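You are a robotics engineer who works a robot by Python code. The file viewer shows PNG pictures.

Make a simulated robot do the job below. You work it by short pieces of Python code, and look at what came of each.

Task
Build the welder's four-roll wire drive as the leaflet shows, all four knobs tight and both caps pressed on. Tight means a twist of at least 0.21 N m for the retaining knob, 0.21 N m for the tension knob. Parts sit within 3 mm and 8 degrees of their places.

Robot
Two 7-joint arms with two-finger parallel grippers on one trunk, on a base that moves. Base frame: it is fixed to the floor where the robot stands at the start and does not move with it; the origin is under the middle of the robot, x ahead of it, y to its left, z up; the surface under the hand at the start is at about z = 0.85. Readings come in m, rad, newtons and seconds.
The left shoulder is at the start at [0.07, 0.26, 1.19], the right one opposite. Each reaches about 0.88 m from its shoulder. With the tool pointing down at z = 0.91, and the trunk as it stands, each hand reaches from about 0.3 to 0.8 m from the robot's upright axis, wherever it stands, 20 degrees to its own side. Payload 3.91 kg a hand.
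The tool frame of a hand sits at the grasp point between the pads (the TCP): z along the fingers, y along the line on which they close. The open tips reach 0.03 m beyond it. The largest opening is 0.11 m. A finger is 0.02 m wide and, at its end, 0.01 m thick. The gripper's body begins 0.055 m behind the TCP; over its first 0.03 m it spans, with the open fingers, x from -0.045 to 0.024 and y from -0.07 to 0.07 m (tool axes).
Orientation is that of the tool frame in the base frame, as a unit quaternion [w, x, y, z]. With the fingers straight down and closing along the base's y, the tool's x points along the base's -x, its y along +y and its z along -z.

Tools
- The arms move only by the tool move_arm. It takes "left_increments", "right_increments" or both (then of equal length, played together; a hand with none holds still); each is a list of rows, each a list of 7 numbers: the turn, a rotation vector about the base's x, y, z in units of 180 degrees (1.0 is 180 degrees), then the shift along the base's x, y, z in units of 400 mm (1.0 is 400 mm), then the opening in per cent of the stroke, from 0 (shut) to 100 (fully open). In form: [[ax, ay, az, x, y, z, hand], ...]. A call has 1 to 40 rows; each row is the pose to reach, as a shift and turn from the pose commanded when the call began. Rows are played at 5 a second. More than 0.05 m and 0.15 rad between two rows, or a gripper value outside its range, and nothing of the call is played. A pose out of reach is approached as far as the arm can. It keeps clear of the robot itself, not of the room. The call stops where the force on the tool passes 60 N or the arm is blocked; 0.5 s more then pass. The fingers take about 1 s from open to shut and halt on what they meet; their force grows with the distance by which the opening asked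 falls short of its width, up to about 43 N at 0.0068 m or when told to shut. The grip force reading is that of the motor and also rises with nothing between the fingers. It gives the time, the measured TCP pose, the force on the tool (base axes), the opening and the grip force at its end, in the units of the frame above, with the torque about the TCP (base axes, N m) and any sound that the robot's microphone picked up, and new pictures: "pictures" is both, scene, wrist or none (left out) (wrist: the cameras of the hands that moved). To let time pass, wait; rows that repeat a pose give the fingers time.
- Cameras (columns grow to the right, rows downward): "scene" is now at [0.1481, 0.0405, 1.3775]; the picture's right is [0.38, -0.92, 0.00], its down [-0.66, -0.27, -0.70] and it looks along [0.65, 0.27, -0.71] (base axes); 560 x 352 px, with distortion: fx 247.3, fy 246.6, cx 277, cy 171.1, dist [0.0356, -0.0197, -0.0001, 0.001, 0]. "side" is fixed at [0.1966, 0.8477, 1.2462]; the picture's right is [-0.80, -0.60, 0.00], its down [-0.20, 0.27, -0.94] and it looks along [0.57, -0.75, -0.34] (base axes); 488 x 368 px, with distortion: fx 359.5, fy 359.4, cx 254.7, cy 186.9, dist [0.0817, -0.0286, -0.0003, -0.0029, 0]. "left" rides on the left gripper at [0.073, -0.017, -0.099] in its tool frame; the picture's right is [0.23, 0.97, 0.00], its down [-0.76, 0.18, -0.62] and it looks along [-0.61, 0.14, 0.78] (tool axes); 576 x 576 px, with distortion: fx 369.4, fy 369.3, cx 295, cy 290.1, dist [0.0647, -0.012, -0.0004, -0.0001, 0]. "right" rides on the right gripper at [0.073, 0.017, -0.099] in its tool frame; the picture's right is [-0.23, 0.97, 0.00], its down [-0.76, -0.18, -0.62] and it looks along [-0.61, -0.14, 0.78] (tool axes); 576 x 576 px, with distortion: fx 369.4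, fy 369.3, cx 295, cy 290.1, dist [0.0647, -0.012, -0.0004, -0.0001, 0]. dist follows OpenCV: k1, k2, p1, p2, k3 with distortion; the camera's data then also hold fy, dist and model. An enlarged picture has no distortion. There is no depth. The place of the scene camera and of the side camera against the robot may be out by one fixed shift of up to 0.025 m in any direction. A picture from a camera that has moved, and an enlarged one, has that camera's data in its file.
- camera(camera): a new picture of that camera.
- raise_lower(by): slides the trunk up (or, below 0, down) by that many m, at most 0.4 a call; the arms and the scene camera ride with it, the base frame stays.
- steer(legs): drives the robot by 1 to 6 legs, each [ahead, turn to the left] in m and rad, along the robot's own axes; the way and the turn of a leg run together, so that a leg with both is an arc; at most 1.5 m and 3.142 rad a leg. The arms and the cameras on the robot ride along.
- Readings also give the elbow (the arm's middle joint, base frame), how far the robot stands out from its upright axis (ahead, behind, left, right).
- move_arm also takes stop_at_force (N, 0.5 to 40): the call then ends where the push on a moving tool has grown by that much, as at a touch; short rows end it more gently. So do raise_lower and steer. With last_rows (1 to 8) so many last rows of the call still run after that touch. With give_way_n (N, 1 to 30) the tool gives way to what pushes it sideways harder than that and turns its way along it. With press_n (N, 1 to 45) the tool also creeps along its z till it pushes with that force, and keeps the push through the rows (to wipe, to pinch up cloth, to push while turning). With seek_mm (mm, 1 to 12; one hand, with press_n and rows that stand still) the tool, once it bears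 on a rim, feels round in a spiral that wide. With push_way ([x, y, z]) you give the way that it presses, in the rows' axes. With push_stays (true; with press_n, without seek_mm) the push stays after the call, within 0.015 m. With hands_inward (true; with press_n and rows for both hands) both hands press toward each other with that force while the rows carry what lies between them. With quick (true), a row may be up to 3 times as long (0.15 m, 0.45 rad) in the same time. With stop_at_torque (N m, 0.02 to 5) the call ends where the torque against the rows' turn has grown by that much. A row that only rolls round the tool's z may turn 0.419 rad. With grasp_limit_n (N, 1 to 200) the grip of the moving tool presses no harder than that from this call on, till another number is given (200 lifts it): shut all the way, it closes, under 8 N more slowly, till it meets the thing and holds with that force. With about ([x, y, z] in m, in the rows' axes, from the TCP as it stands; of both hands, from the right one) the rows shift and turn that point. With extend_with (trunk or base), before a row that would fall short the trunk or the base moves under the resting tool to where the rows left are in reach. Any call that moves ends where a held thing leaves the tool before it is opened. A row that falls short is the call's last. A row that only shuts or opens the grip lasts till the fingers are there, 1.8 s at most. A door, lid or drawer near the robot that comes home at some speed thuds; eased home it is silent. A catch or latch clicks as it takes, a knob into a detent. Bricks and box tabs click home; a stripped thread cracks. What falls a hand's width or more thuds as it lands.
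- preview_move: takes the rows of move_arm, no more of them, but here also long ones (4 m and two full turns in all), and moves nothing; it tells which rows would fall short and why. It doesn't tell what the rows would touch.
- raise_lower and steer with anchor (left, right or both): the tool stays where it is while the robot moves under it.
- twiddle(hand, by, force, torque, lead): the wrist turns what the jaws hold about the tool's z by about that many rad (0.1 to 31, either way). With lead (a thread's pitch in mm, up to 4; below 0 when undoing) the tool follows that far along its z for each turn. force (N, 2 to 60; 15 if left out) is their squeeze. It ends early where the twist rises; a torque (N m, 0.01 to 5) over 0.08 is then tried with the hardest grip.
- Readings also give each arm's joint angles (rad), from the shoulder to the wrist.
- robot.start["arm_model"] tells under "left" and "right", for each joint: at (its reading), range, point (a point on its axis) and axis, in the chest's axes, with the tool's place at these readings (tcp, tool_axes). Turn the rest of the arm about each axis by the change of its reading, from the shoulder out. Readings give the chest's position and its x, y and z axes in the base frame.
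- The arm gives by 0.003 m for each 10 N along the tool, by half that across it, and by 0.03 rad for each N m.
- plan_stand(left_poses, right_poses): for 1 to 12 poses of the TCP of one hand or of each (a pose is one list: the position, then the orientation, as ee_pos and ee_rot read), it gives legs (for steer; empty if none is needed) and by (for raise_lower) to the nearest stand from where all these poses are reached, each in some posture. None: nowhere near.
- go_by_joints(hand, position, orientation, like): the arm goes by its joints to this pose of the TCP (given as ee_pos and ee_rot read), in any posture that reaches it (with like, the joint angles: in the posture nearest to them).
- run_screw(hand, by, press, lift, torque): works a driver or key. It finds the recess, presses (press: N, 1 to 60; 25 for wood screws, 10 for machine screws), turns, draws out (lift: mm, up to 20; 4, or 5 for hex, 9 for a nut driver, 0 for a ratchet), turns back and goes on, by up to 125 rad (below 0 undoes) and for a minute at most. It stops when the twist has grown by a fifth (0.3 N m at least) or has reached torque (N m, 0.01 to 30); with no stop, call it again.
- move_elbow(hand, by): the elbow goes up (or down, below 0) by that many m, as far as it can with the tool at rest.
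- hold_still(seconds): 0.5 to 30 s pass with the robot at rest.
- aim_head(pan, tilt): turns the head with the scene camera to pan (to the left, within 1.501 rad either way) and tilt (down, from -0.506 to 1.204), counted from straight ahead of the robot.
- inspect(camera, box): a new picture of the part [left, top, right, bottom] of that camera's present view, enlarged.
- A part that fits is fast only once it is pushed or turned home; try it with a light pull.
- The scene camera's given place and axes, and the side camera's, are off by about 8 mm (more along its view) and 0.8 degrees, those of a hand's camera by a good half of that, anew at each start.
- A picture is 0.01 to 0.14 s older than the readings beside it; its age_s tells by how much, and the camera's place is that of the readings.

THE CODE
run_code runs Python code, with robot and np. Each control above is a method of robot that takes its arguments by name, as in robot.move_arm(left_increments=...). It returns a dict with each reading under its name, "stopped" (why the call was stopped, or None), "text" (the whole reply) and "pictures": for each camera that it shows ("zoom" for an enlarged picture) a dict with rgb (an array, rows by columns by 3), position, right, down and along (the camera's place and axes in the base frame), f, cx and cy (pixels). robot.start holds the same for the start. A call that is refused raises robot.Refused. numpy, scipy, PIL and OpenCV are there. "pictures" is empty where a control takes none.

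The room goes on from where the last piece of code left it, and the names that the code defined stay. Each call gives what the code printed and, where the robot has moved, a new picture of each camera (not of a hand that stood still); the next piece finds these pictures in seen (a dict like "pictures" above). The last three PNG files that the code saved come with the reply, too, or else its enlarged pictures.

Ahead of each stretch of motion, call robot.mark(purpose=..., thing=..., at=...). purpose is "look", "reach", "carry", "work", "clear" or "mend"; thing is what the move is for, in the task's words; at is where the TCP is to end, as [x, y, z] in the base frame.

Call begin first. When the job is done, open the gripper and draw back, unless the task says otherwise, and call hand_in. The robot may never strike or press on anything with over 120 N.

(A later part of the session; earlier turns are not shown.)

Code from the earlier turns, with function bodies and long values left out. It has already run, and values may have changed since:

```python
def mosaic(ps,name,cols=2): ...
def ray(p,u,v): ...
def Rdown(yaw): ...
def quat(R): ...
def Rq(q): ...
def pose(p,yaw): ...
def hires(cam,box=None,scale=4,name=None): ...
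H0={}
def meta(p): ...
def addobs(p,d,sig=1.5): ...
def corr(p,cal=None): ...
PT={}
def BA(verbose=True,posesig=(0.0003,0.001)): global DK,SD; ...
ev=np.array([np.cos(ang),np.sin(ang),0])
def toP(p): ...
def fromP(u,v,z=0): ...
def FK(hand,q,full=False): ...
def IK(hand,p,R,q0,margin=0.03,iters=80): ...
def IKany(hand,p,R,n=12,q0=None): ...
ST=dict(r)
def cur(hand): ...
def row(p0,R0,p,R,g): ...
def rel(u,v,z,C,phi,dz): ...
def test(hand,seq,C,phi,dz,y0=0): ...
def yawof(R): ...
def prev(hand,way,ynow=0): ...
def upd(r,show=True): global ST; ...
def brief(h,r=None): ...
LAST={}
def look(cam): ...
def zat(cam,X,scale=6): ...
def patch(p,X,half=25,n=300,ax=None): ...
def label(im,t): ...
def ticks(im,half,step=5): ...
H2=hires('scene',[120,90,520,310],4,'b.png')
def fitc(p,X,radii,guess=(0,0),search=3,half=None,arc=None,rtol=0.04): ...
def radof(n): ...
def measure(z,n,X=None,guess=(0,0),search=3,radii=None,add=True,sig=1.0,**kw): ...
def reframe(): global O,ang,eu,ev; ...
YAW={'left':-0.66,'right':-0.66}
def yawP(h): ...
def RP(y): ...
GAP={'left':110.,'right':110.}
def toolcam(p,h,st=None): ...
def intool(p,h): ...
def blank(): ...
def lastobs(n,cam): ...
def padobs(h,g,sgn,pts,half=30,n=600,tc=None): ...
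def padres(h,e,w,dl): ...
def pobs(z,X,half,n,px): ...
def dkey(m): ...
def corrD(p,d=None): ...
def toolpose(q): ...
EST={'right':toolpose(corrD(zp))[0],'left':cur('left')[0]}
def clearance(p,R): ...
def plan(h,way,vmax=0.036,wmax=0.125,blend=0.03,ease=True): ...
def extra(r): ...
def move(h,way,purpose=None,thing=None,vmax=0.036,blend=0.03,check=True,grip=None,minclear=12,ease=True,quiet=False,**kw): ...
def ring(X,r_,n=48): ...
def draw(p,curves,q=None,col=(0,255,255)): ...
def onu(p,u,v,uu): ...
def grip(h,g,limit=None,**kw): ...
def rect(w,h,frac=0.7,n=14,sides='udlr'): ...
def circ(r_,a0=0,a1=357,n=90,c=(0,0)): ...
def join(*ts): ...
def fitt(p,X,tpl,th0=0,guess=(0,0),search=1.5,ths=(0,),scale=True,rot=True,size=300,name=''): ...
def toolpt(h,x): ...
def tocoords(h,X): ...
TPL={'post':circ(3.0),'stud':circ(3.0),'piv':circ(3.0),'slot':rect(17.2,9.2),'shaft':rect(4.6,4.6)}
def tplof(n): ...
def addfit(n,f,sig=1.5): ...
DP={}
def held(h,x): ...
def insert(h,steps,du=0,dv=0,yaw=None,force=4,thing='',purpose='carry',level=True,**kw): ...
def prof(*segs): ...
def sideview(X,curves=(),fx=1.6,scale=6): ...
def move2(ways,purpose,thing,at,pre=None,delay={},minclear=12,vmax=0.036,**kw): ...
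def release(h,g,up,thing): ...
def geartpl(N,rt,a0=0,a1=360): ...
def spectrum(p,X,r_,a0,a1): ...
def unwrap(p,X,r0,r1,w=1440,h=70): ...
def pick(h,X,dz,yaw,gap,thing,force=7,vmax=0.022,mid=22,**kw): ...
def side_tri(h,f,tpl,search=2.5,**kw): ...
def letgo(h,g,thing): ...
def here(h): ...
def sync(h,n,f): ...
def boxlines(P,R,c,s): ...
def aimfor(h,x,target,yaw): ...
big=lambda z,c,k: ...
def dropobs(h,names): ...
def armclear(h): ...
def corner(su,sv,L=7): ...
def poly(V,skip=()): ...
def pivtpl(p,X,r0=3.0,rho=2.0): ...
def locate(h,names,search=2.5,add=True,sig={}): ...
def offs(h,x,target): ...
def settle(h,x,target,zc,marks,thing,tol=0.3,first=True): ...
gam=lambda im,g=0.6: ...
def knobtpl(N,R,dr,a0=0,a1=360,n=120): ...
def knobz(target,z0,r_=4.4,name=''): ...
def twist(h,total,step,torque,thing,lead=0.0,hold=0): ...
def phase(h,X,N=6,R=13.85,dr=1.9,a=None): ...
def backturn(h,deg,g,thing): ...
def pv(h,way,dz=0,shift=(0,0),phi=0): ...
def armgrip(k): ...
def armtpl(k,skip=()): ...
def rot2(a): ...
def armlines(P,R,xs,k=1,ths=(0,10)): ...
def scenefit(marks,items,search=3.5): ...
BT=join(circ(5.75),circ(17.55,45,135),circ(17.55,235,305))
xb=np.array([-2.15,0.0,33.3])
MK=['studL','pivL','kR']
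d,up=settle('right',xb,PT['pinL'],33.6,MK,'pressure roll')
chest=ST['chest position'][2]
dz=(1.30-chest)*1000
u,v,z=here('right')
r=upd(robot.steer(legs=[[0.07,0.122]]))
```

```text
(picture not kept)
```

```python
r=upd(robot.hold_still(seconds=1.5)); print(ST['robot x, y, heading'],toP(ST['chest position']),ST['chest axes'])
for h in('left','right'): EST[h]=cur(h)[0]; brief(h)
bu,bv,bz=toP(PT['brg1'])
move('right',[(455,400,50,-345,None),(bu,bv-3,bz+64,-360,48)],'reach','pressure roll')
print('arm axis to leaflet',armclear('right'))
look('right'); f=fitt(zat('right',PT['brg1'],4),PT['brg1'],TPL['brg'],search=5,rot=False,name='brg1',size=400); print(tocoords('right',f['X']))
out,ims=scenefit(['studL','studR'],{'pinL':(PT['pinL']-[0,0,.002],pivtpl),'pinR':(PT['pinR']-[0,0,.002],pivtpl),'pivL':(PT['pivL']-[0,0,.002],pivtpl),'pivR':(PT['pivR']-[0,0,.002],pivtpl),'brgL':(fromP(-34,19,24),TPL['brg'])},search=5)
mosaic(ims,'a.png',7); mosaic([f['im']],'b.png',1)
```

```text
[0.3126, 0.0641, 0.435] [  27.143  -233.1117  393.9158] [[0.9064, 0.4225, 0.0002], [-0.4225, 0.9064, 0.0], [-0.0001, -0.0001, 1.0]]
left P [-276.58  315.04   45.42] yawP -172.64 tilt [-0.1   0.45] F [-0.7, -0.2, -0.2] T [0.03, -0.01, 0.01] gap 0.0304 grip 0.0 
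   q [1.651, 0.422, -2.068, 1.438, -1.124, 0.138, -0.525] elb [-409.  147.  408.] chest [0.3127, 0.064, 1.2988] stop None t 402.1
right P [394.42 375.03  62.82] yawP 56.94 tilt [-0.41 -0.03] F [0.1, -0.4, 0.3] T [-0.02, -0.04, -0.01] gap 0.0484 grip 0.1 
   q [1.555, 0.819, -1.789, 1.347, -1.349, 0.037, 1.225] elb [499. 176. 381.] chest [0.3127, 0.064, 1.2988] stop None t 402.1
right P [498.89 435.05  24.42] yawP 0.01 tilt [ 0.13 -0.09] F [-1.0, 0.5, -1.4] T [0.0, -0.02, 0.02] gap 0.0484 grip 0.0 
   q [1.489, 0.632, -2.049, 0.576, -1.204, 0.396, 1.719] elb [440. 207. 351.] chest [0.3135, 0.0643, 1.2968] stop None t 405.2
   est [499.33 433.76  23.37] rows 10 clear [250.  27.]
arm axis to leaflet [160. 229. 409.]
[-3.919   0.7491 65.8585]
scene offset [-0.74  0.29  0.  ] spread [0.05 0.02 0.  ]
pinL [-33.64  18.66  31.6 ]
pinR [34.44 19.53 31.6 ]
pivL [-87.12  27.12  19.88]
pivR [86.38 25.84 19.9 ]
brgL [-33.23  18.97  24.  ]
at 405 s; pictures: scene, right, left, side, a.png, b.png
```

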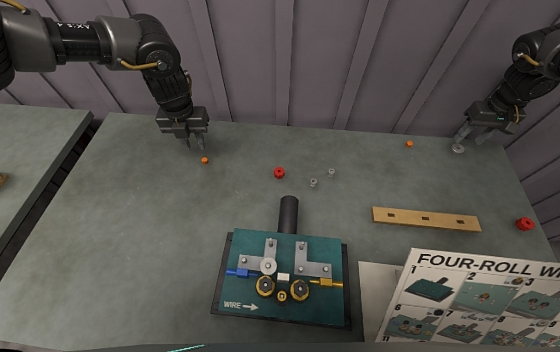

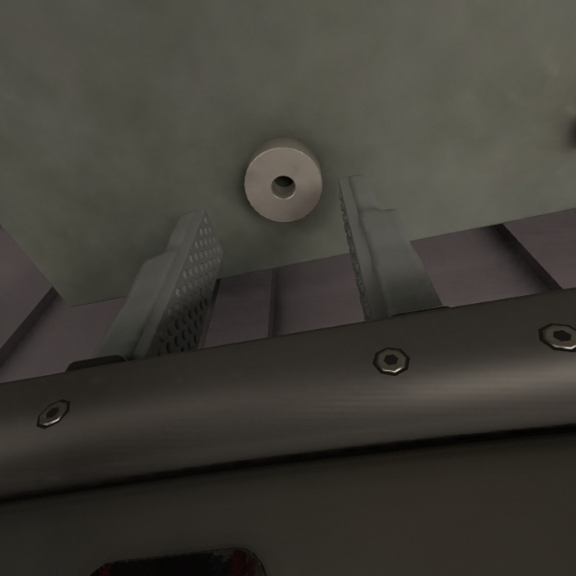

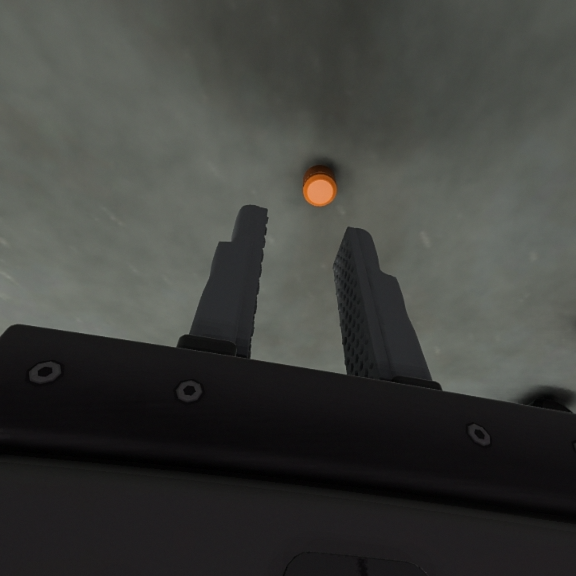

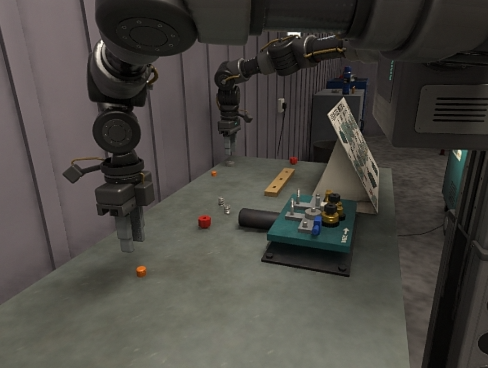

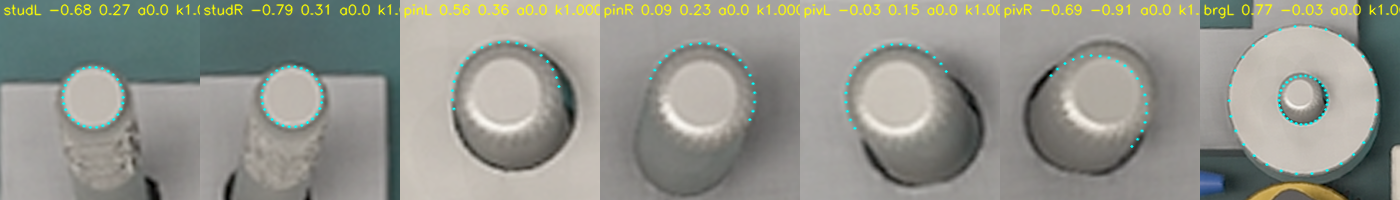

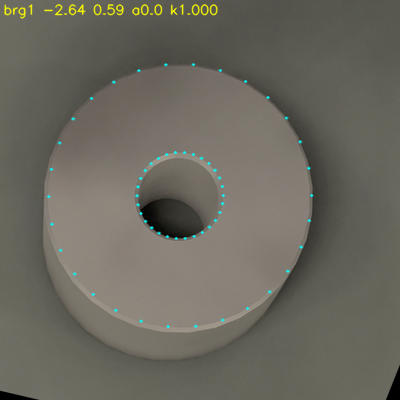

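```python
PT['pinL']=fromP(-33.6,18.4,33.6); sync('right','brg1',f)
g=pick('right',PT['brg1']-ev*0.003,20,-360,46,'pressure roll',force=9); assert 33<g<38
u,v,z=here('right')
move('right',[(u-3,v-8,20,-360,None),(420,370,60,-335,None),(130,170,100,-205,None),(40,40,100,-180,None),(34.35,22.3,92,-180,None),(34.35,22.3,73,-180,None)],'carry','pressure roll')
MK=['studR','pivR','kL']; ims=locate('right',MK)
Xh=toolpt('right',[-3,0,20]); z=zat('right',Xh,3.5); f1=fitt(z,Xh,BT,rot=False,search=2.5,name='roll',size=400); x=tocoords('right',f1['X'])
print(x,held('right',x),held('right',x+[0,0,14]),toP(PT['pinR']))
P,R=DP['right']; c=P+R@x/1000; zs_=zat('side',fromP(34,19,40)) if look('side') else None
mosaic(ims,'a.png',7); mosaic([f1['im'],big(zs_,[ring(c,18),ring(c-[0,0,.014],18),ring(PT['pinR']-[0,0,.008],5)],3)[330:780,500:1000]],'b.png',2)
```

```text
sync [500.23 432.8   25.23]
right gap 0.0352 grip 7.2 F [1.0, 0.2, 0.2] stop None
right P [32.93 24.07 72.12] yawP -179.99 tilt [0.08 0.24] F [-0.3, 0.7, -2.6] T [0.05, -0.01, -0.01] gap 0.0352 grip 7.6 
   q [1.676, -0.194, -1.932, 2.398, -1.227, -0.206, 1.079] elb [139. 219. 419.] chest [0.3129, 0.0654, 1.2975] stop None t 415.0
   est [34.35 22.3  73.  ] rows 31 clear [37. 30.]
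right tool [33.4  24.26 73.71] was [34.35 22.3  73.  ] yaw -179.87 tilt [-0.2   0.36] d [-1.2  0.  -0.7  0.7 -1.1  5. ] res px {'studR': [-1.0, -2.0], 'pivR': [-7.0, 3.0], 'kL': [14.0, 3.0]}
[-2.2597  0.0475 19.9974] [33.3272 21.9356 53.7246] [33.24   21.8871 39.725 ] [34.35 19.3  33.6 ]
at 415 s; pictures: scene, right, side, a.png, b.png
```

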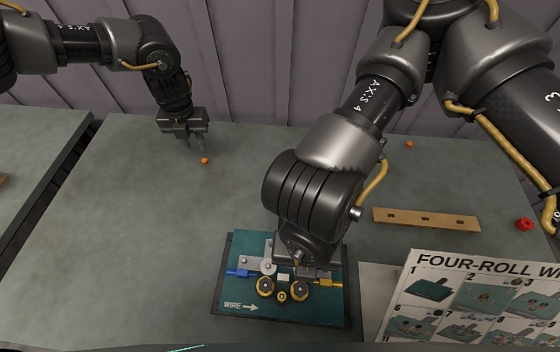

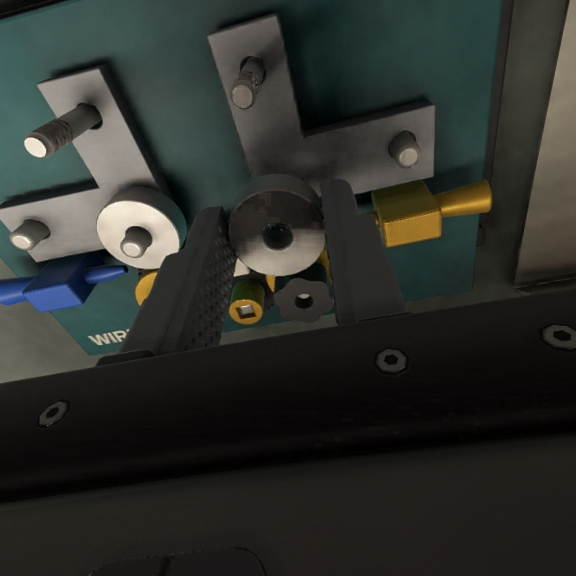

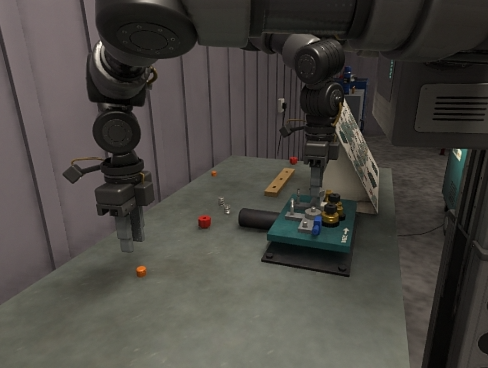

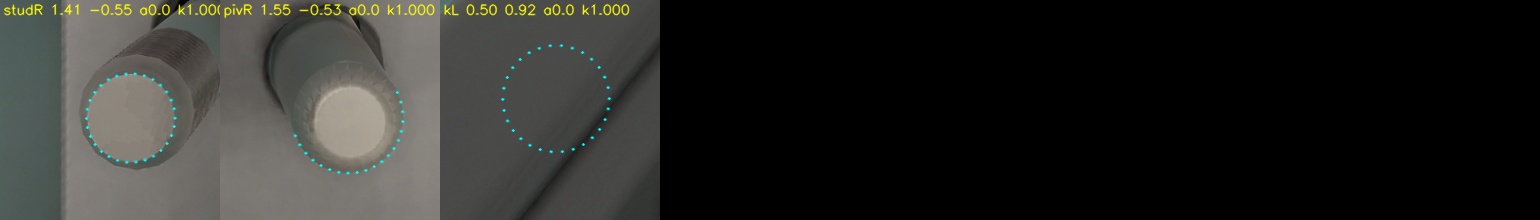

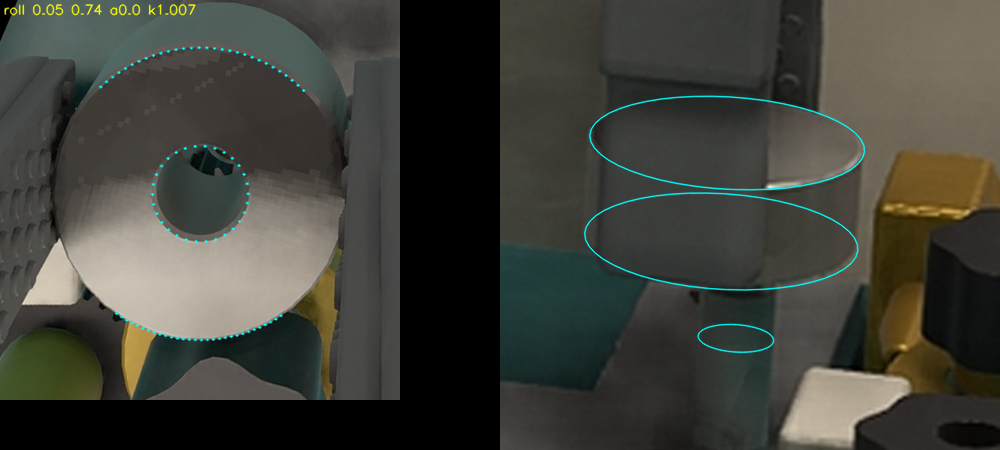

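```python
xb=np.array([-1.9,0.05,33.3]); MK=['studR','studL','kR']
d,up=settle('right',xb,PT['pinR'],33.6,MK,'pressure roll',first=False)
insert('right',prof((up+3.5,1.2),(up+21.5,4.5),(up+25.5,1)),du=d[0]*0.7,dv=d[1]*0.7,thing='pressure roll',force=5,level=False)
ims=locate('right',MK[:2]); print(held('right',xb))
mosaic([sideview(fromP(34,19,20),fx=1.35)],'b.png',1)
```

```text
right tool [33.16 24.3  73.62] was [33.4  24.26 73.71] yaw -180.09 tilt [-0.2   0.23] d [-1.4  0.1 -0.6  0.2 -0.5  0.8] res px {'studR': [-1.0, -1.0], 'studL': [0.0, 1.0], 'kR': [0.0, 0.0]}
off [ 1.27 -2.99] above rim 6.7
right tool [34.18 21.04 68.6 ] was [34.43 21.31 68.09] yaw -180.03 tilt [-0.21  0.27] d [ 0.1  0.4 -2.3  0.2 -0.4  0.5] res px {'studR': [-0.0, -1.0], 'studL': [0.0, 1.0], 'kR': [0.0, 1.0]}
off [0.28 0.28] above rim 1.7
right tool [33.83 21.07 67.93] was [34.46 21.32 68.2 ] yaw -180.04 tilt [-0.2   0.26] d [-0.4  0.  -1.5  0.2 -0.3  0.3] res px {'studR': [-0.0, -1.0], 'studL': [0.0, 0.0], 'kR': [-0.0, 1.0]}
final off [0.62 0.25] above rim 1.0
right P [33.37 21.6  42.12] yawP -179.99 tilt [0.08 0.24] F [-0.2, 0.4, -0.8] T [0.01, 0.0, 0.01] gap 0.0351 grip 7.0 
   q [1.614, -0.204, -2.004, 2.358, -1.213, -0.278, 1.044] elb [132. 216. 392.] chest [0.3137, 0.0648, 1.2944] stop stopped in row 11 (right hand): the force on the tool changed by as much as was asked; the commanded pose now lies on the row's line, as far along as the tool got t 418.7
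   est [34.27 21.24 42.12]
   >> ["stopped in row 11 (right hand): the force on the tool changed by as much as was asked; the commanded pose now lies on the row's line, as far along as the tool got"]
right tool [34.52 21.45 42.82] was [34.27 21.24 42.12] yaw -180.06 tilt [-0.13  0.09] d [ 0.1 -0.3 -0.1 -0.  -0.  -0. ] res px {'studR': [0.0, -0.0]}
[34.5167 19.4764  9.5236]
at 419 s; pictures: scene, right, side, b.png
```

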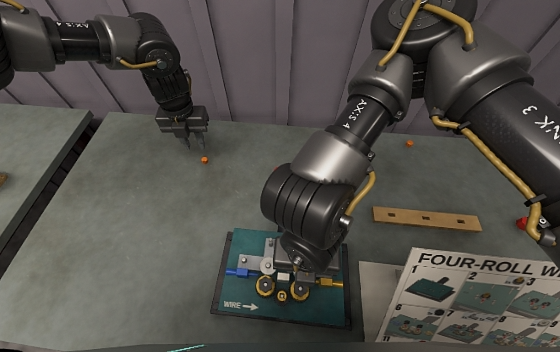

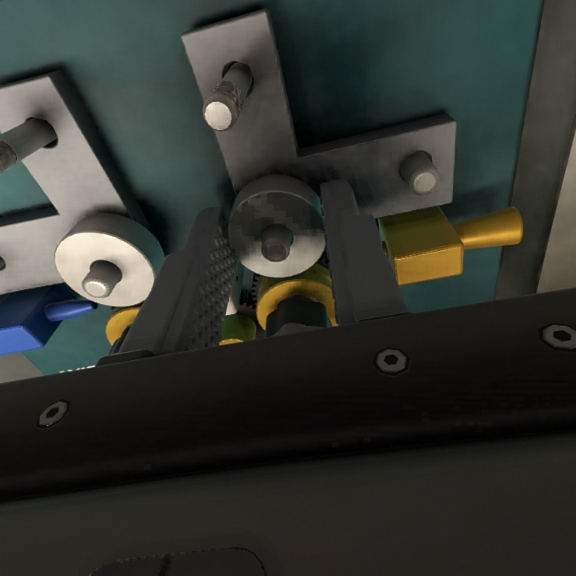

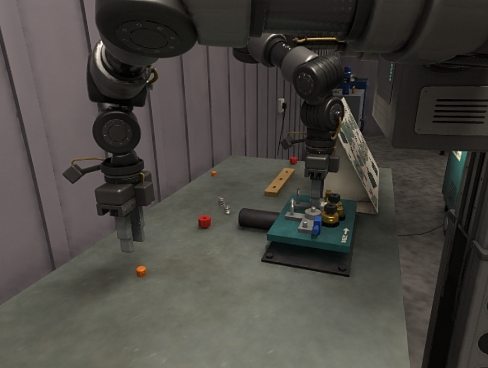

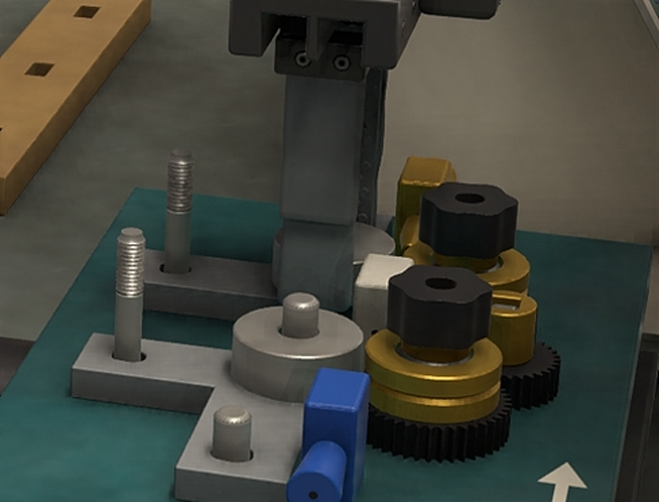

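```python
letgo('right',44,'pressure roll'); u,v,z=here('right'); cu,cv_,cz=toP(PT['cap2'])
move('right',[(u,v,98,-180,None),(60,110,100,-195,36),(330,370,55,-335,30),(cu,cv_-1,cz+64,-360,30)],'reach','cap')
print('arm axis to leaflet',armclear('right'))
look('right'); look('left')
fR=fitt(zat('right',PT['cap2'],6),PT['cap2'],circ(7.0),search=5,rot=False,name='cap2',size=400); fL=fitt(zat('left',PT['cap1'],6),PT['cap1'],circ(7.0),search=4,rot=False,name='cap1',size=400); print(tocoords('right',fR['X']),tocoords('left',fL['X']))
out,ims=scenefit(['studL','studR'],{'pinL':(PT['pinL'],circ(3.1)),'pinR':(PT['pinR'],circ(3.1)),'pivL':(PT['pivL'],circ(3.1)),'pivR':(PT['pivR'],circ(3.1))},search=4)
look('side'); zs_=zat('side',PT['cap1']); c=PT['cap1']
mosaic(ims,'a.png',7); mosaic([fR['im'],fL['im'],big(zs_,[ring(c,7),ring(c-[0,0,.014],9)],3)[350:750,530:930]],'b.png',3)
```

```text
right open 0.0442 [0.1, -0.3, 0.3] None
right P [358.62 442.91  23.22] yawP -0.10 tilt [0.09 0.13] F [-0.7, 0.5, -0.5] T [-0.03, 0.01, 0.01] gap 0.0315 grip 0.1 
   q [1.541, 0.534, -2.012, 0.901, -1.19, 0.26, 2.107] elb [410. 220. 365.] chest [0.3135, 0.065, 1.2924] stop None t 426.7
   est [359.29 443.72  22.98] rows 30 clear [60. 17.]
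arm axis to leaflet [165. 250. 416.]
[-0.458   2.2071 65.0976] [-3.271  11.2198 86.5142]
scene offset [-0.65  0.21  0.  ] spread [0.03 0.01 0.  ]
pinL [-33.56  18.71  33.6 ]
pinR [34.39 19.7  33.6 ]
pivL [-87.08  27.08  21.88]
pivR [87.27 27.2  21.9 ]
at 427 s; pictures: scene, right, side, a.png, b.png
```

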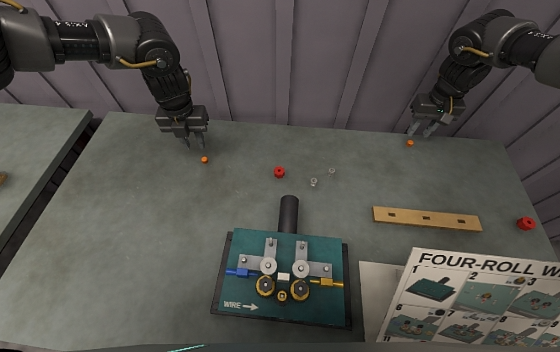

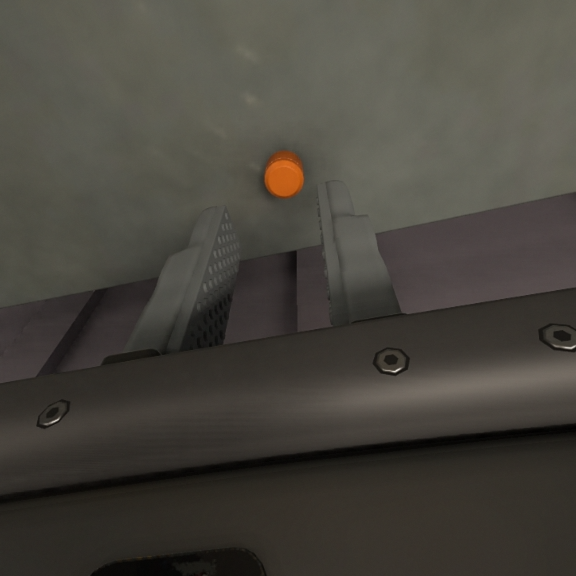

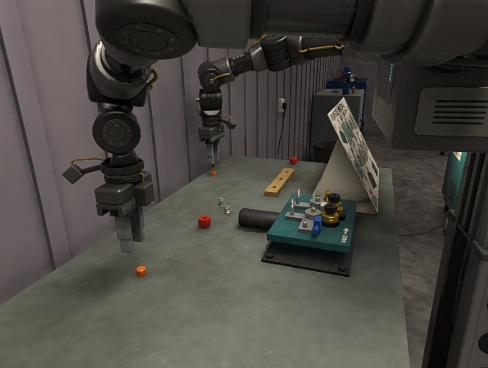

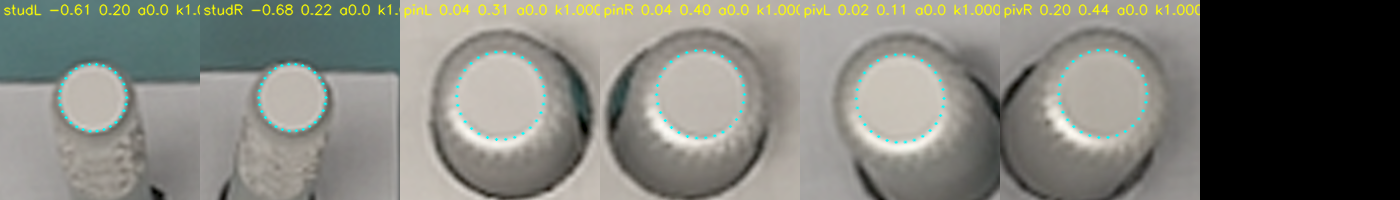

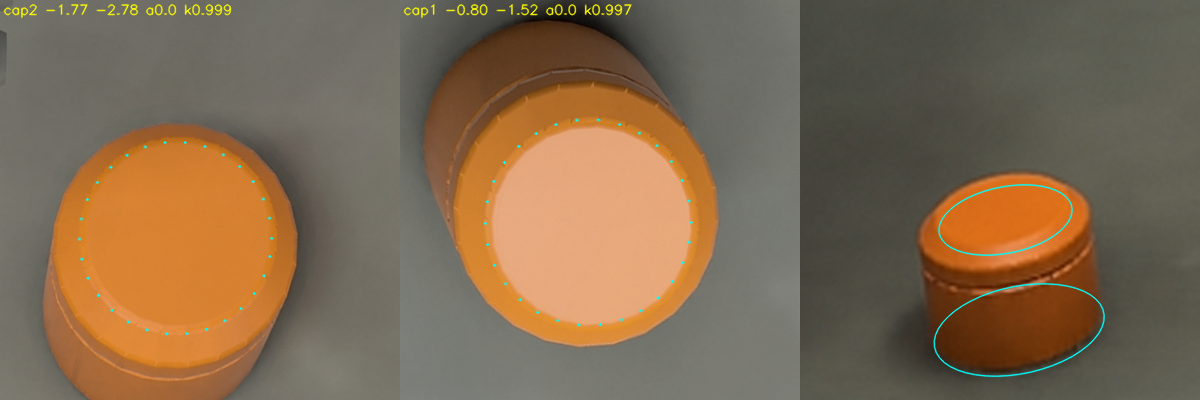

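```python
PT['pinL']=fromP(-33.6,18.45,33.6); PT['pinR']=fromP(34.3,19.4,33.6)
for n in('cap1','cap2'): PT[n]=PT[n]+[0,0,0.001]
fR=fitt(fR['p'],PT['cap2'],circ(6.85),search=5,rot=False,name='cap2',size=400); fL=fitt(fL['p'],PT['cap1'],circ(6.85),search=4,rot=False,name='cap1',size=400)
sync('left','cap1',fL); sync('right','cap2',fR)
g=pick('left',PT['cap1'],20,-180,28,'cap',force=6,mid=30); assert 14<g<19
u,v,z=here('left')
move('left',[(u+3,v-3,35,-180,None),(-130,130,95,-180,None),(-50,25,98,-180,None),(-33.6,18.45,90,-180,None),(-33.6,18.45,73.5,-180,None)],'carry','cap')
MK=['studL','studR','kL']; ims=locate('left',MK)
Xh=toolpt('left',[0,0,20]); z=zat('left',Xh,5); f1=fitt(z,Xh,circ(6.85),rot=False,search=2.5,name='cap',size=400); x=tocoords('left',f1['X'])
print(x,held('left',x),held('left',x+[0,0,15]),toP(PT['pinL']))
P,R=DP['left']; c=P+R@x/1000; zs_=zat('side',fromP(-34,19,40)) if look('side') else None
mosaic(ims,'a.png',7); mosaic([f1['im'],big(zs_,[ring(c,7),ring(c-[0,0,.015],9),ring(PT['pinL']-[0,0,.008],5)],3)[330:780,500:1000],z],'b.png',3)
```

```text
sync [-276.32  317.49   45.54]
sync [361.49 444.29  24.07]
left gap 0.0172 grip 4.5 F [0.1, 1.1, 0.5] stop None
left P [-35.48  16.61  72.92] yawP -180.22 tilt [-0.3  -0.28] F [1.0, -0.2, 0.3] T [-0.05, -0.02, 0.01] gap 0.0176 grip 5.3 
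   q [1.707, -0.202, -1.943, 2.4, -1.196, -0.201, 0.852] elb [-178.  180.  428.] chest [0.3134, 0.0644, 1.2954] stop None t 434.6
   est [-33.6   18.45  73.5 ] rows 15 clear [137.  92.]
left tool [-34.58  18.14  74.29] was [-33.6   18.45  73.5 ] yaw -180.23 tilt [ 0.19 -0.15] d [-0.2 -0.9  0.6  0.3  0.   1. ] res px {'studL': [0.0, 0.0], 'studR': [-1.0, -1.0], 'kL': [0.0, 1.0]}
[ 0.822   0.2583 20.0039] [-34.266   19.0274  54.2922] [-34.2266  19.0766  39.2923] [-33.6   18.45  33.6 ]
at 435 s; pictures: scene, left, side, a.png, b.png
```

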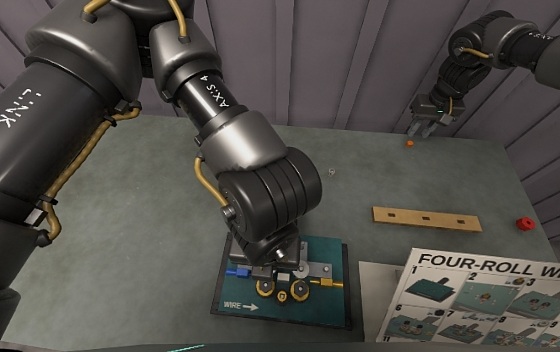

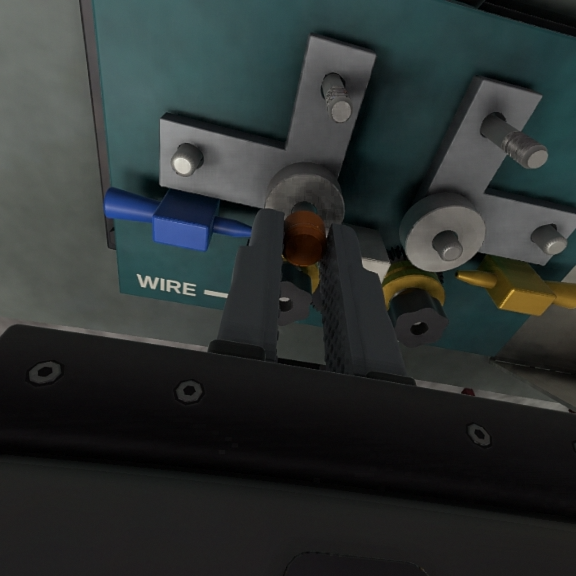

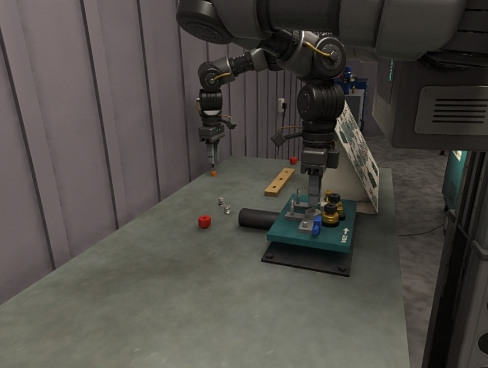

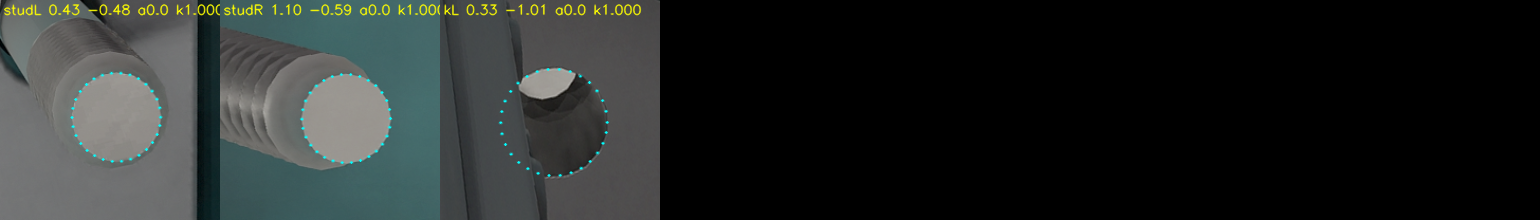

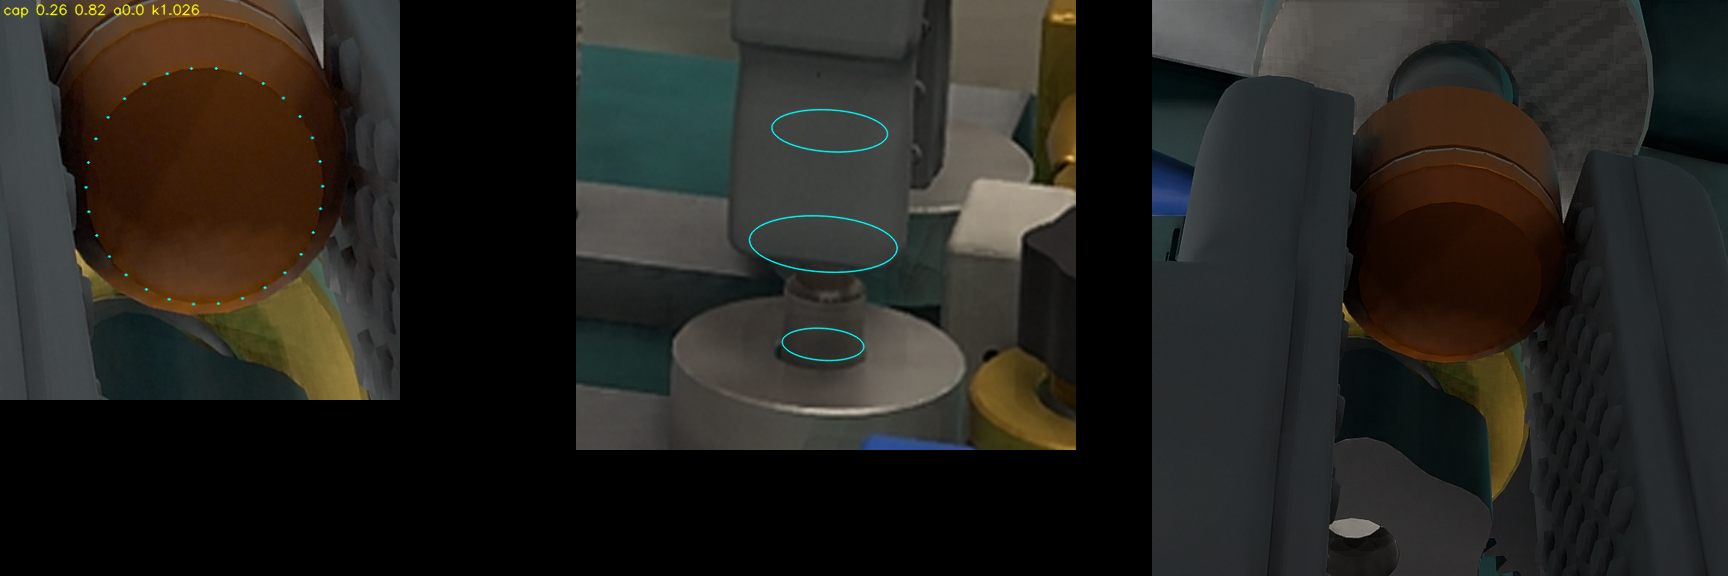

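```python
a=gam(big(zs_,[],5)[650:1150,950:1450],0.5)
def cyl(P,R,x,r_,zs): 
    t=np.linspace(0,2*np.pi,60); return [P+np.c_[x[0]+r_*np.cos(t),x[1]+r_*np.sin(t),np.full(60,x[2]+k)]@R.T/1000 for k in zs]
z=zat('left',toolpt('left',[3,0,25]),5)
mosaic([a,draw(dict(z,rgb=gam(z['rgb'])),cyl(P,R,x,7,[0])+cyl(P,R,x,9,[2,15]),corrD(z))],'b.png',2)
```

```text
at 435 s; pictures: b.png
```

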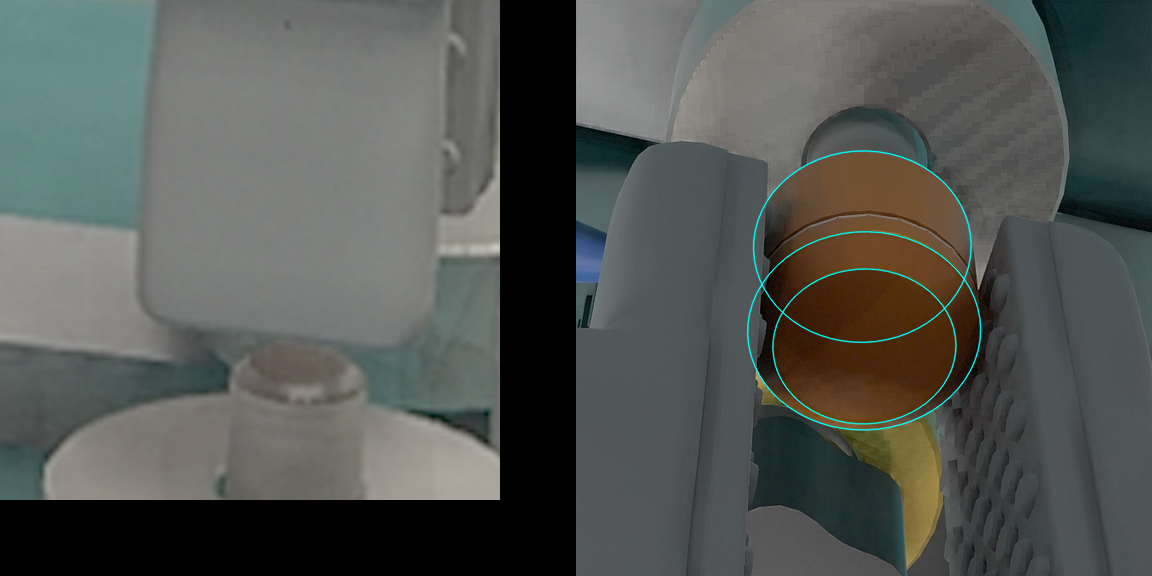

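```python
xb=np.array([1.45,0.15,33.9]); MK=['studL','studR','kR']
d,up=settle('left',xb,PT['pinL'],33.6,MK,'cap',first=False)
insert('left',prof((up+11.5,1.1)),du=d[0]*0.7,dv=d[1]*0.7,thing='cap',force=4,level=False)
ims=locate('left',MK[:2]); print(held('left',xb))
z=zat('left',toolpt('left',[3,0,25]),5); P,R=DP['left']; f1=fitt(z,toolpt('left',[1.4,0,19]),circ(7.0),rot=False,search=2.5,name='cap',size=400); x=tocoords('left',f1['X']); print(x)
mosaic([gam(sideview(fromP(-34,19,30),fx=3)[330:780,500:1000]),draw(dict(z,rgb=gam(z['rgb'])),cyl(P,R,x,7,[0])+cyl(P,R,x,9,[2,15]),corrD(z))],'b.png',2)
```

```text
left tool [-34.57  18.15  74.34] was [-34.58  18.14  74.29] yaw -180.21 tilt [ 0.16 -0.18] d [-0.2 -1.   0.5  0.8 -0.5  1.1] res px {'studL': [0.0, -0.0], 'studR': [-2.0, -1.0], 'kR': [2.0, 1.0]}
off [ 0.71 -1.25] above rim 6.8
left tool [-32.72  16.53  69.3 ] was [-33.86  16.9   68.7 ] yaw -180.23 tilt [ 0.11 -0.23] d [ 0.4  0.6 -1.   0.8 -0.1  0. ] res px {'studL': [0.0, -0.0], 'studR': [-1.0, -0.0], 'kR': [1.0, 1.0]}
off [-1.17  0.41] above rim 1.8
left tool [-33.6   16.98  68.17] was [-33.89  16.94  68.9 ] yaw -180.22 tilt [ 0.19 -0.25] d [ 1.5  0.3 -0.3  1.  -0.3  0.2] res px {'studL': [1.0, -0.0], 'studR': [-1.0, -1.0], 'kR': [1.0, 2.0]}
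final off [-0.3  -0.09] above rim 0.7
left P [-34.98  16.23  58.12] yawP -180.22 tilt [-0.19 -0.26] F [-0.1, 1.2, 1.6] T [0.03, -0.02, 0.0] gap 0.0176 grip 5.1 
   q [1.665, -0.209, -1.977, 2.375, -1.201, -0.241, 0.833] elb [-176.  181.  411.] chest [0.3135, 0.0641, 1.2954] stop stopped in row 11 (left hand): the force on the tool changed by as much as was asked; the commanded pose now lies on the row's line, as far along as the tool got t 438.5
   est [-33.81  16.92  58.12]
   >> ['heard: snap', "stopped in row 11 (left hand): the force on the tool changed by as much as was asked; the commanded pose now lies on the row's line, as far along as the tool got"]
left tool [-34.11  16.76  58.48] was [-33.81  16.92  58.12] yaw -180.25 tilt [ 0.32 -0.18] d [ 0.6  0.3  1.5  0.1 -0.   0.1] res px {'studL': [0.0, 0.0], 'studR': [-0.0, -0.0]}
[-33.8425  18.393   24.5878]
[ 1.3787  0.1417 19.0003]
at 438 s; pictures: scene, left, side, b.png
```

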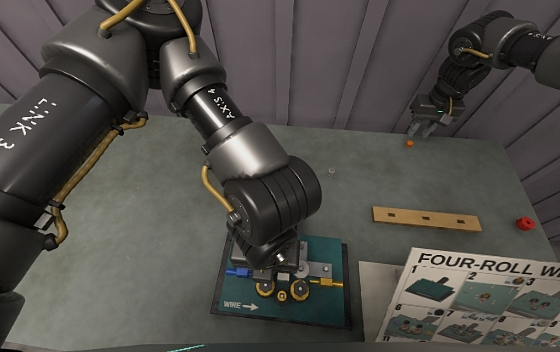

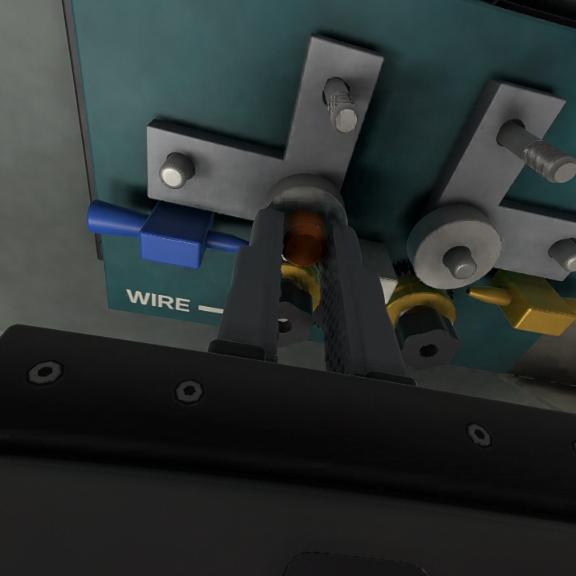

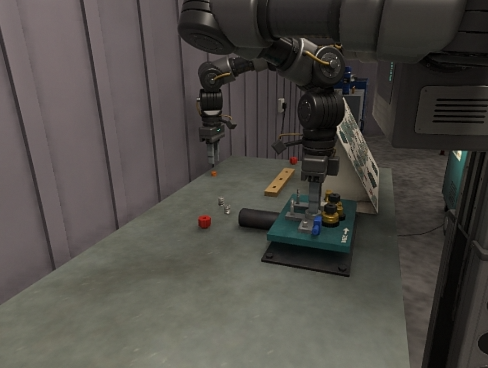

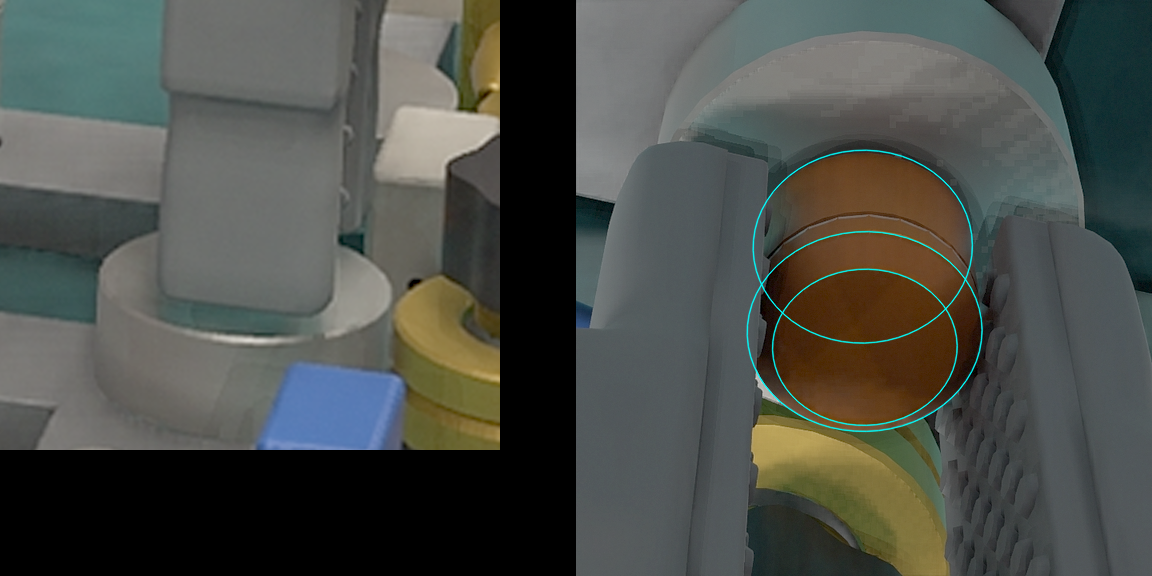

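```python
def tug(h,thing):
    robot.mark(purpose='work',thing=thing,at=[float(a) for a in EST[h]+[0,0,0.001]])
    r=upd(robot.move_arm(**{h+'_increments':[[0,0,0,0,0,k*0.6/400,0] for k in range(1,7)]},stop_at_force=3.5)); brief(h); extra(r); return r
r=tug('left','cap'); ims=locate('left',MK[:2])
z=zat('left',toolpt('left',[3,0,25]),5); f1=fitt(z,toolpt('left',[1.4,0,19]),circ(7.0),rot=False,search=2.5,name='cap',size=400); x=tocoords('left',f1['X']); print(x,held('left',x))
mosaic([gam(z['rgb'])],'b.png',1)
```

```text
left P [-34.88  15.88  58.22] yawP -180.22 tilt [-0.19 -0.26] F [1.6, 1.0, -1.4] T [0.02, -0.06, 0.02] gap 0.0176 grip 5.3 
   q [1.665, -0.211, -1.977, 2.377, -1.201, -0.243, 0.838] elb [-174.  179.  412.] chest [0.3139, 0.0642, 1.2954] stop stopped in row 6 (left hand): the force on the tool changed by as much as was asked; the commanded pose now lies on the row's line, as far along as the tool got t 440.2
   >> ["stopped in row 6 (left hand): the force on the tool changed by as much as was asked; the commanded pose now lies on the row's line, as far along as the tool got"]
left tool [-33.94  16.37  58.64] was [-34.11  16.76  58.48] yaw -180.25 tilt [ 0.34 -0.2 ] d [ 0.5  0.3  1.5  0.1 -0.   0.2] res px {'studL': [0.0, 0.0], 'studR': [-0.0, -0.0]}
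[ 1.3283  0.1406 19.0001] [-33.7311  17.8131  39.649 ]
at 440 s; pictures: scene, side, b.png
```

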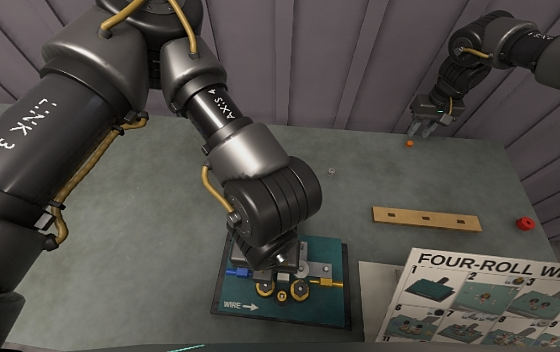

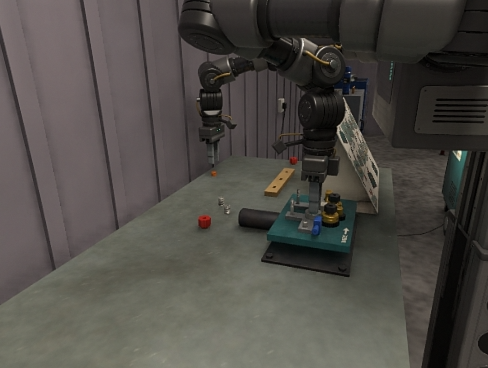

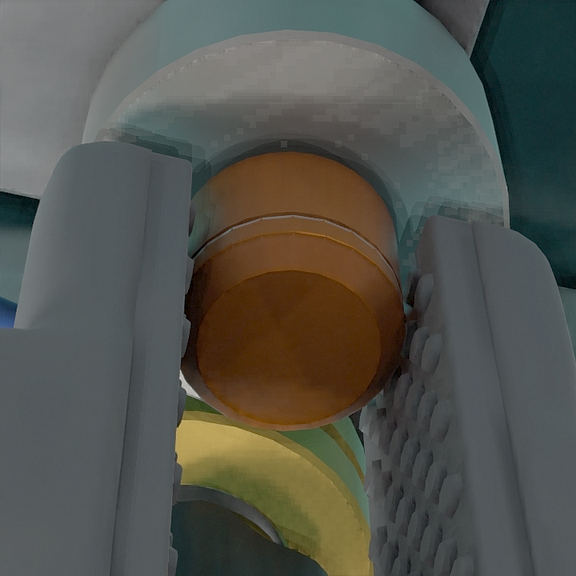

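```python
print(EST,YAW,GAP,DP)
print({k:np.round(v,1).tolist() for k,v in PT.items()})
print(list(TPL.keys()))
for h in ['left','right']: print(h,cur(h))
blank()
```

```text
{'right': array([ 1.0612, -0.0379,  0.929 ]), 'left': array([0.5299, 0.2012, 0.9635])} {'left': np.float64(-180.21551991240884), 'right': np.float64(-360.102828197923)} {'left': np.float64(0.0), 'right': np.float64(30.0)} {'right': (array([0.5564, 0.1379, 0.9477]), array([[ 0.9486,  0.3166, -0.0027],
       [ 0.3166, -0.9486,  0.0008],
       [-0.0023, -0.0017, -1.    ]])), 'left': (array([0.5299, 0.2012, 0.9635]), array([[ 0.9496,  0.3135,  0.0067],
       [ 0.3136, -0.9496, -0.0015],
       [ 0.0059,  0.0035, -1.    ]]))}
{'a1b': [0.4, 0.4, 0.9], 'a1pin': [0.4, 0.4, 0.9], 'a1s': [0.4, 0.4, 0.9], 'a2b': [0.9, -0.0, 0.9], 'a2pin': [0.9, 0.0, 0.9], 'a2s': [1.0, 0.0, 0.9], 'bBL': [0.6, 0.3, 0.9], 'bFL': [0.4, 0.3, 0.9], 'bFR': [0.5, 0.0, 0.9], 'blk1': [0.6, 0.4, 0.9], 'cBL': [0.6, 0.3, 0.9], 'cBR': [0.7, 0.1, 0.9], 'cFL': [0.4, 0.3, 0.9], 'cFR': [0.5, 0.0, 0.9], 'cap1': [0.7, 0.5, 0.9], 'cap2': [1.1, -0.0, 0.9], 'gearA': [0.7, 0.5, 0.9], 'gearB': [0.7, 0.4, 0.9], 'pivL': [0.5, 0.3, 0.9], 'pivR': [0.6, 0.1, 0.9], 'postL': [0.5, 0.2, 0.9], 'postR': [0.5, 0.1, 0.9], 'red1': [0.8, 0.3, 0.9], 'roll1': [0.8, 0.4, 0.9], 'shaft': [0.5, 0.2, 0.9], 'slotC': [0.5, 0.2, 0.9], 'slotL': [0.5, 0.2, 0.9], 'slotR': [0.6, 0.1, 0.9], 'spr1': [0.9, 0.2, 0.9], 'spr2': [0.8, 0.2, 0.9], 'studL': [0.6, 0.2, 1.0], 'studR': [0.6, 0.2, 1.0], 'brg1': [1.1, -0.2, 0.9], 'roll2': [1.0, -0.2, 0.9], 'brg2': [0.9, -0.1, 0.9], 'red2': [0.9, -0.3, 0.9], 'blk2': [0.8, -0.3, 0.9], 'blue': [0.8, -0.0, 0.9], 'white': [0.8, -0.1, 0.9], 'brass': [0.8, -0.2, 0.9], 'foot': [0.6, 0.0, 0.9], 'mouth': [0.8, 0.0, 0.9], 'rackBL': [0.8, 0.0, 0.9], 'rackFL':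 [0.8, 0.0, 0.9], 'pinion0': [0.7, -0.0, 0.9], 'bBR': [0.7, 0.1, 0.9], 'pinion': [0.7, -0.1, 0.9], 'arrow': [0.5, 0.2, 0.9], 'wtop': [0.5, 0.2, 0.9], 'pinL': [0.5, 0.2, 0.9], 'pinR': [0.6, 0.1, 0.9], 'kL': [0.5, 0.2, 0.9], 'kR': [0.5, 0.1, 0.9]}
['post', 'stud', 'piv', 'slot', 'shaft', 'gear', 'roll', 'blk', 'red', 'cap', 'blue', 'white', 'brass', 'cBR', 'cFR', 'cBL', 'cFL', 'arrow', 'wtop', 'brg', 'kL', 'kR']
left (array([0.5291, 0.2019, 0.9631]), array([[ 0.9494,  0.314 ,  0.0046],
       [ 0.314 , -0.9494, -0.0033],
       [ 0.0033,  0.0046, -1.    ]]))
right (array([ 1.0589, -0.0355,  0.93  ]), array([[-0.9494, -0.314 , -0.0023],
       [-0.314 ,  0.9494,  0.0017],
       [ 0.0017,  0.0023, -1.    ]]))
at 440 s; pictures: z.png
```

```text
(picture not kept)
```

```python
print({k:np.round(toP(PT[k]),1).tolist() for k in ['cap2','spr1','spr2','red1','red2','studL','studR','pinL','pinR','pivL','pivR','kL','kR','cBL','cBR']})
from PIL import Image
ps=look('scene'); pd=look('side')
Image.fromarray(np.hstack([np.array(Image.fromarray(ps['rgb']).resize((1120,704))),np.array(Image.fromarray(pd['rgb']).resize((933,704)))])).save('a.png')
```

```text
{'cap2': [359.3, 444.7, -40.0], 'spr1': [113.5, 308.3, -32.7], 'spr2': [62.7, 269.0, -32.8], 'red1': [-37.0, 289.1, -28.7], 'red2': [593.4, 200.6, -28.7], 'studL': [-34.0, 67.1, 48.0], 'studR': [34.2, 67.1, 47.9], 'pinL': [-33.6, 18.4, 33.6], 'pinR': [34.3, 19.4, 33.6], 'pivL': [-87.1, 27.0, 21.9], 'pivR': [87.1, 26.8, 21.9], 'kL': [-34.1, -19.0, 43.8], 'kR': [34.2, -19.1, 43.7], 'cBL': [-125.1, 100.0, -0.1], 'cBR': [125.1, 99.9, -0.0]}
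at 440 s; pictures: none, as the robot has not moved
```

View /tmp/a.png

```text
The path /tmp/a.png does not exist. Please provide a valid path.
```

```python
import os; print(os.getcwd())
ps=look('scene'); pd=look('side')
im=np.hstack([np.array(Image.fromarray(ps['rgb']).resize((1120,704))),np.array(Image.fromarray(pd['rgb']).resize((933,704)))])
Image.fromarray(im).save('b1.png')
pl=look('left'); pr=look('right')
Image.fromarray(np.hstack([pl['rgb'],pr['rgb']])).save('b2.png')
```

```text
/workdir/runs/start0
at 440 s; pictures: b2.png
```

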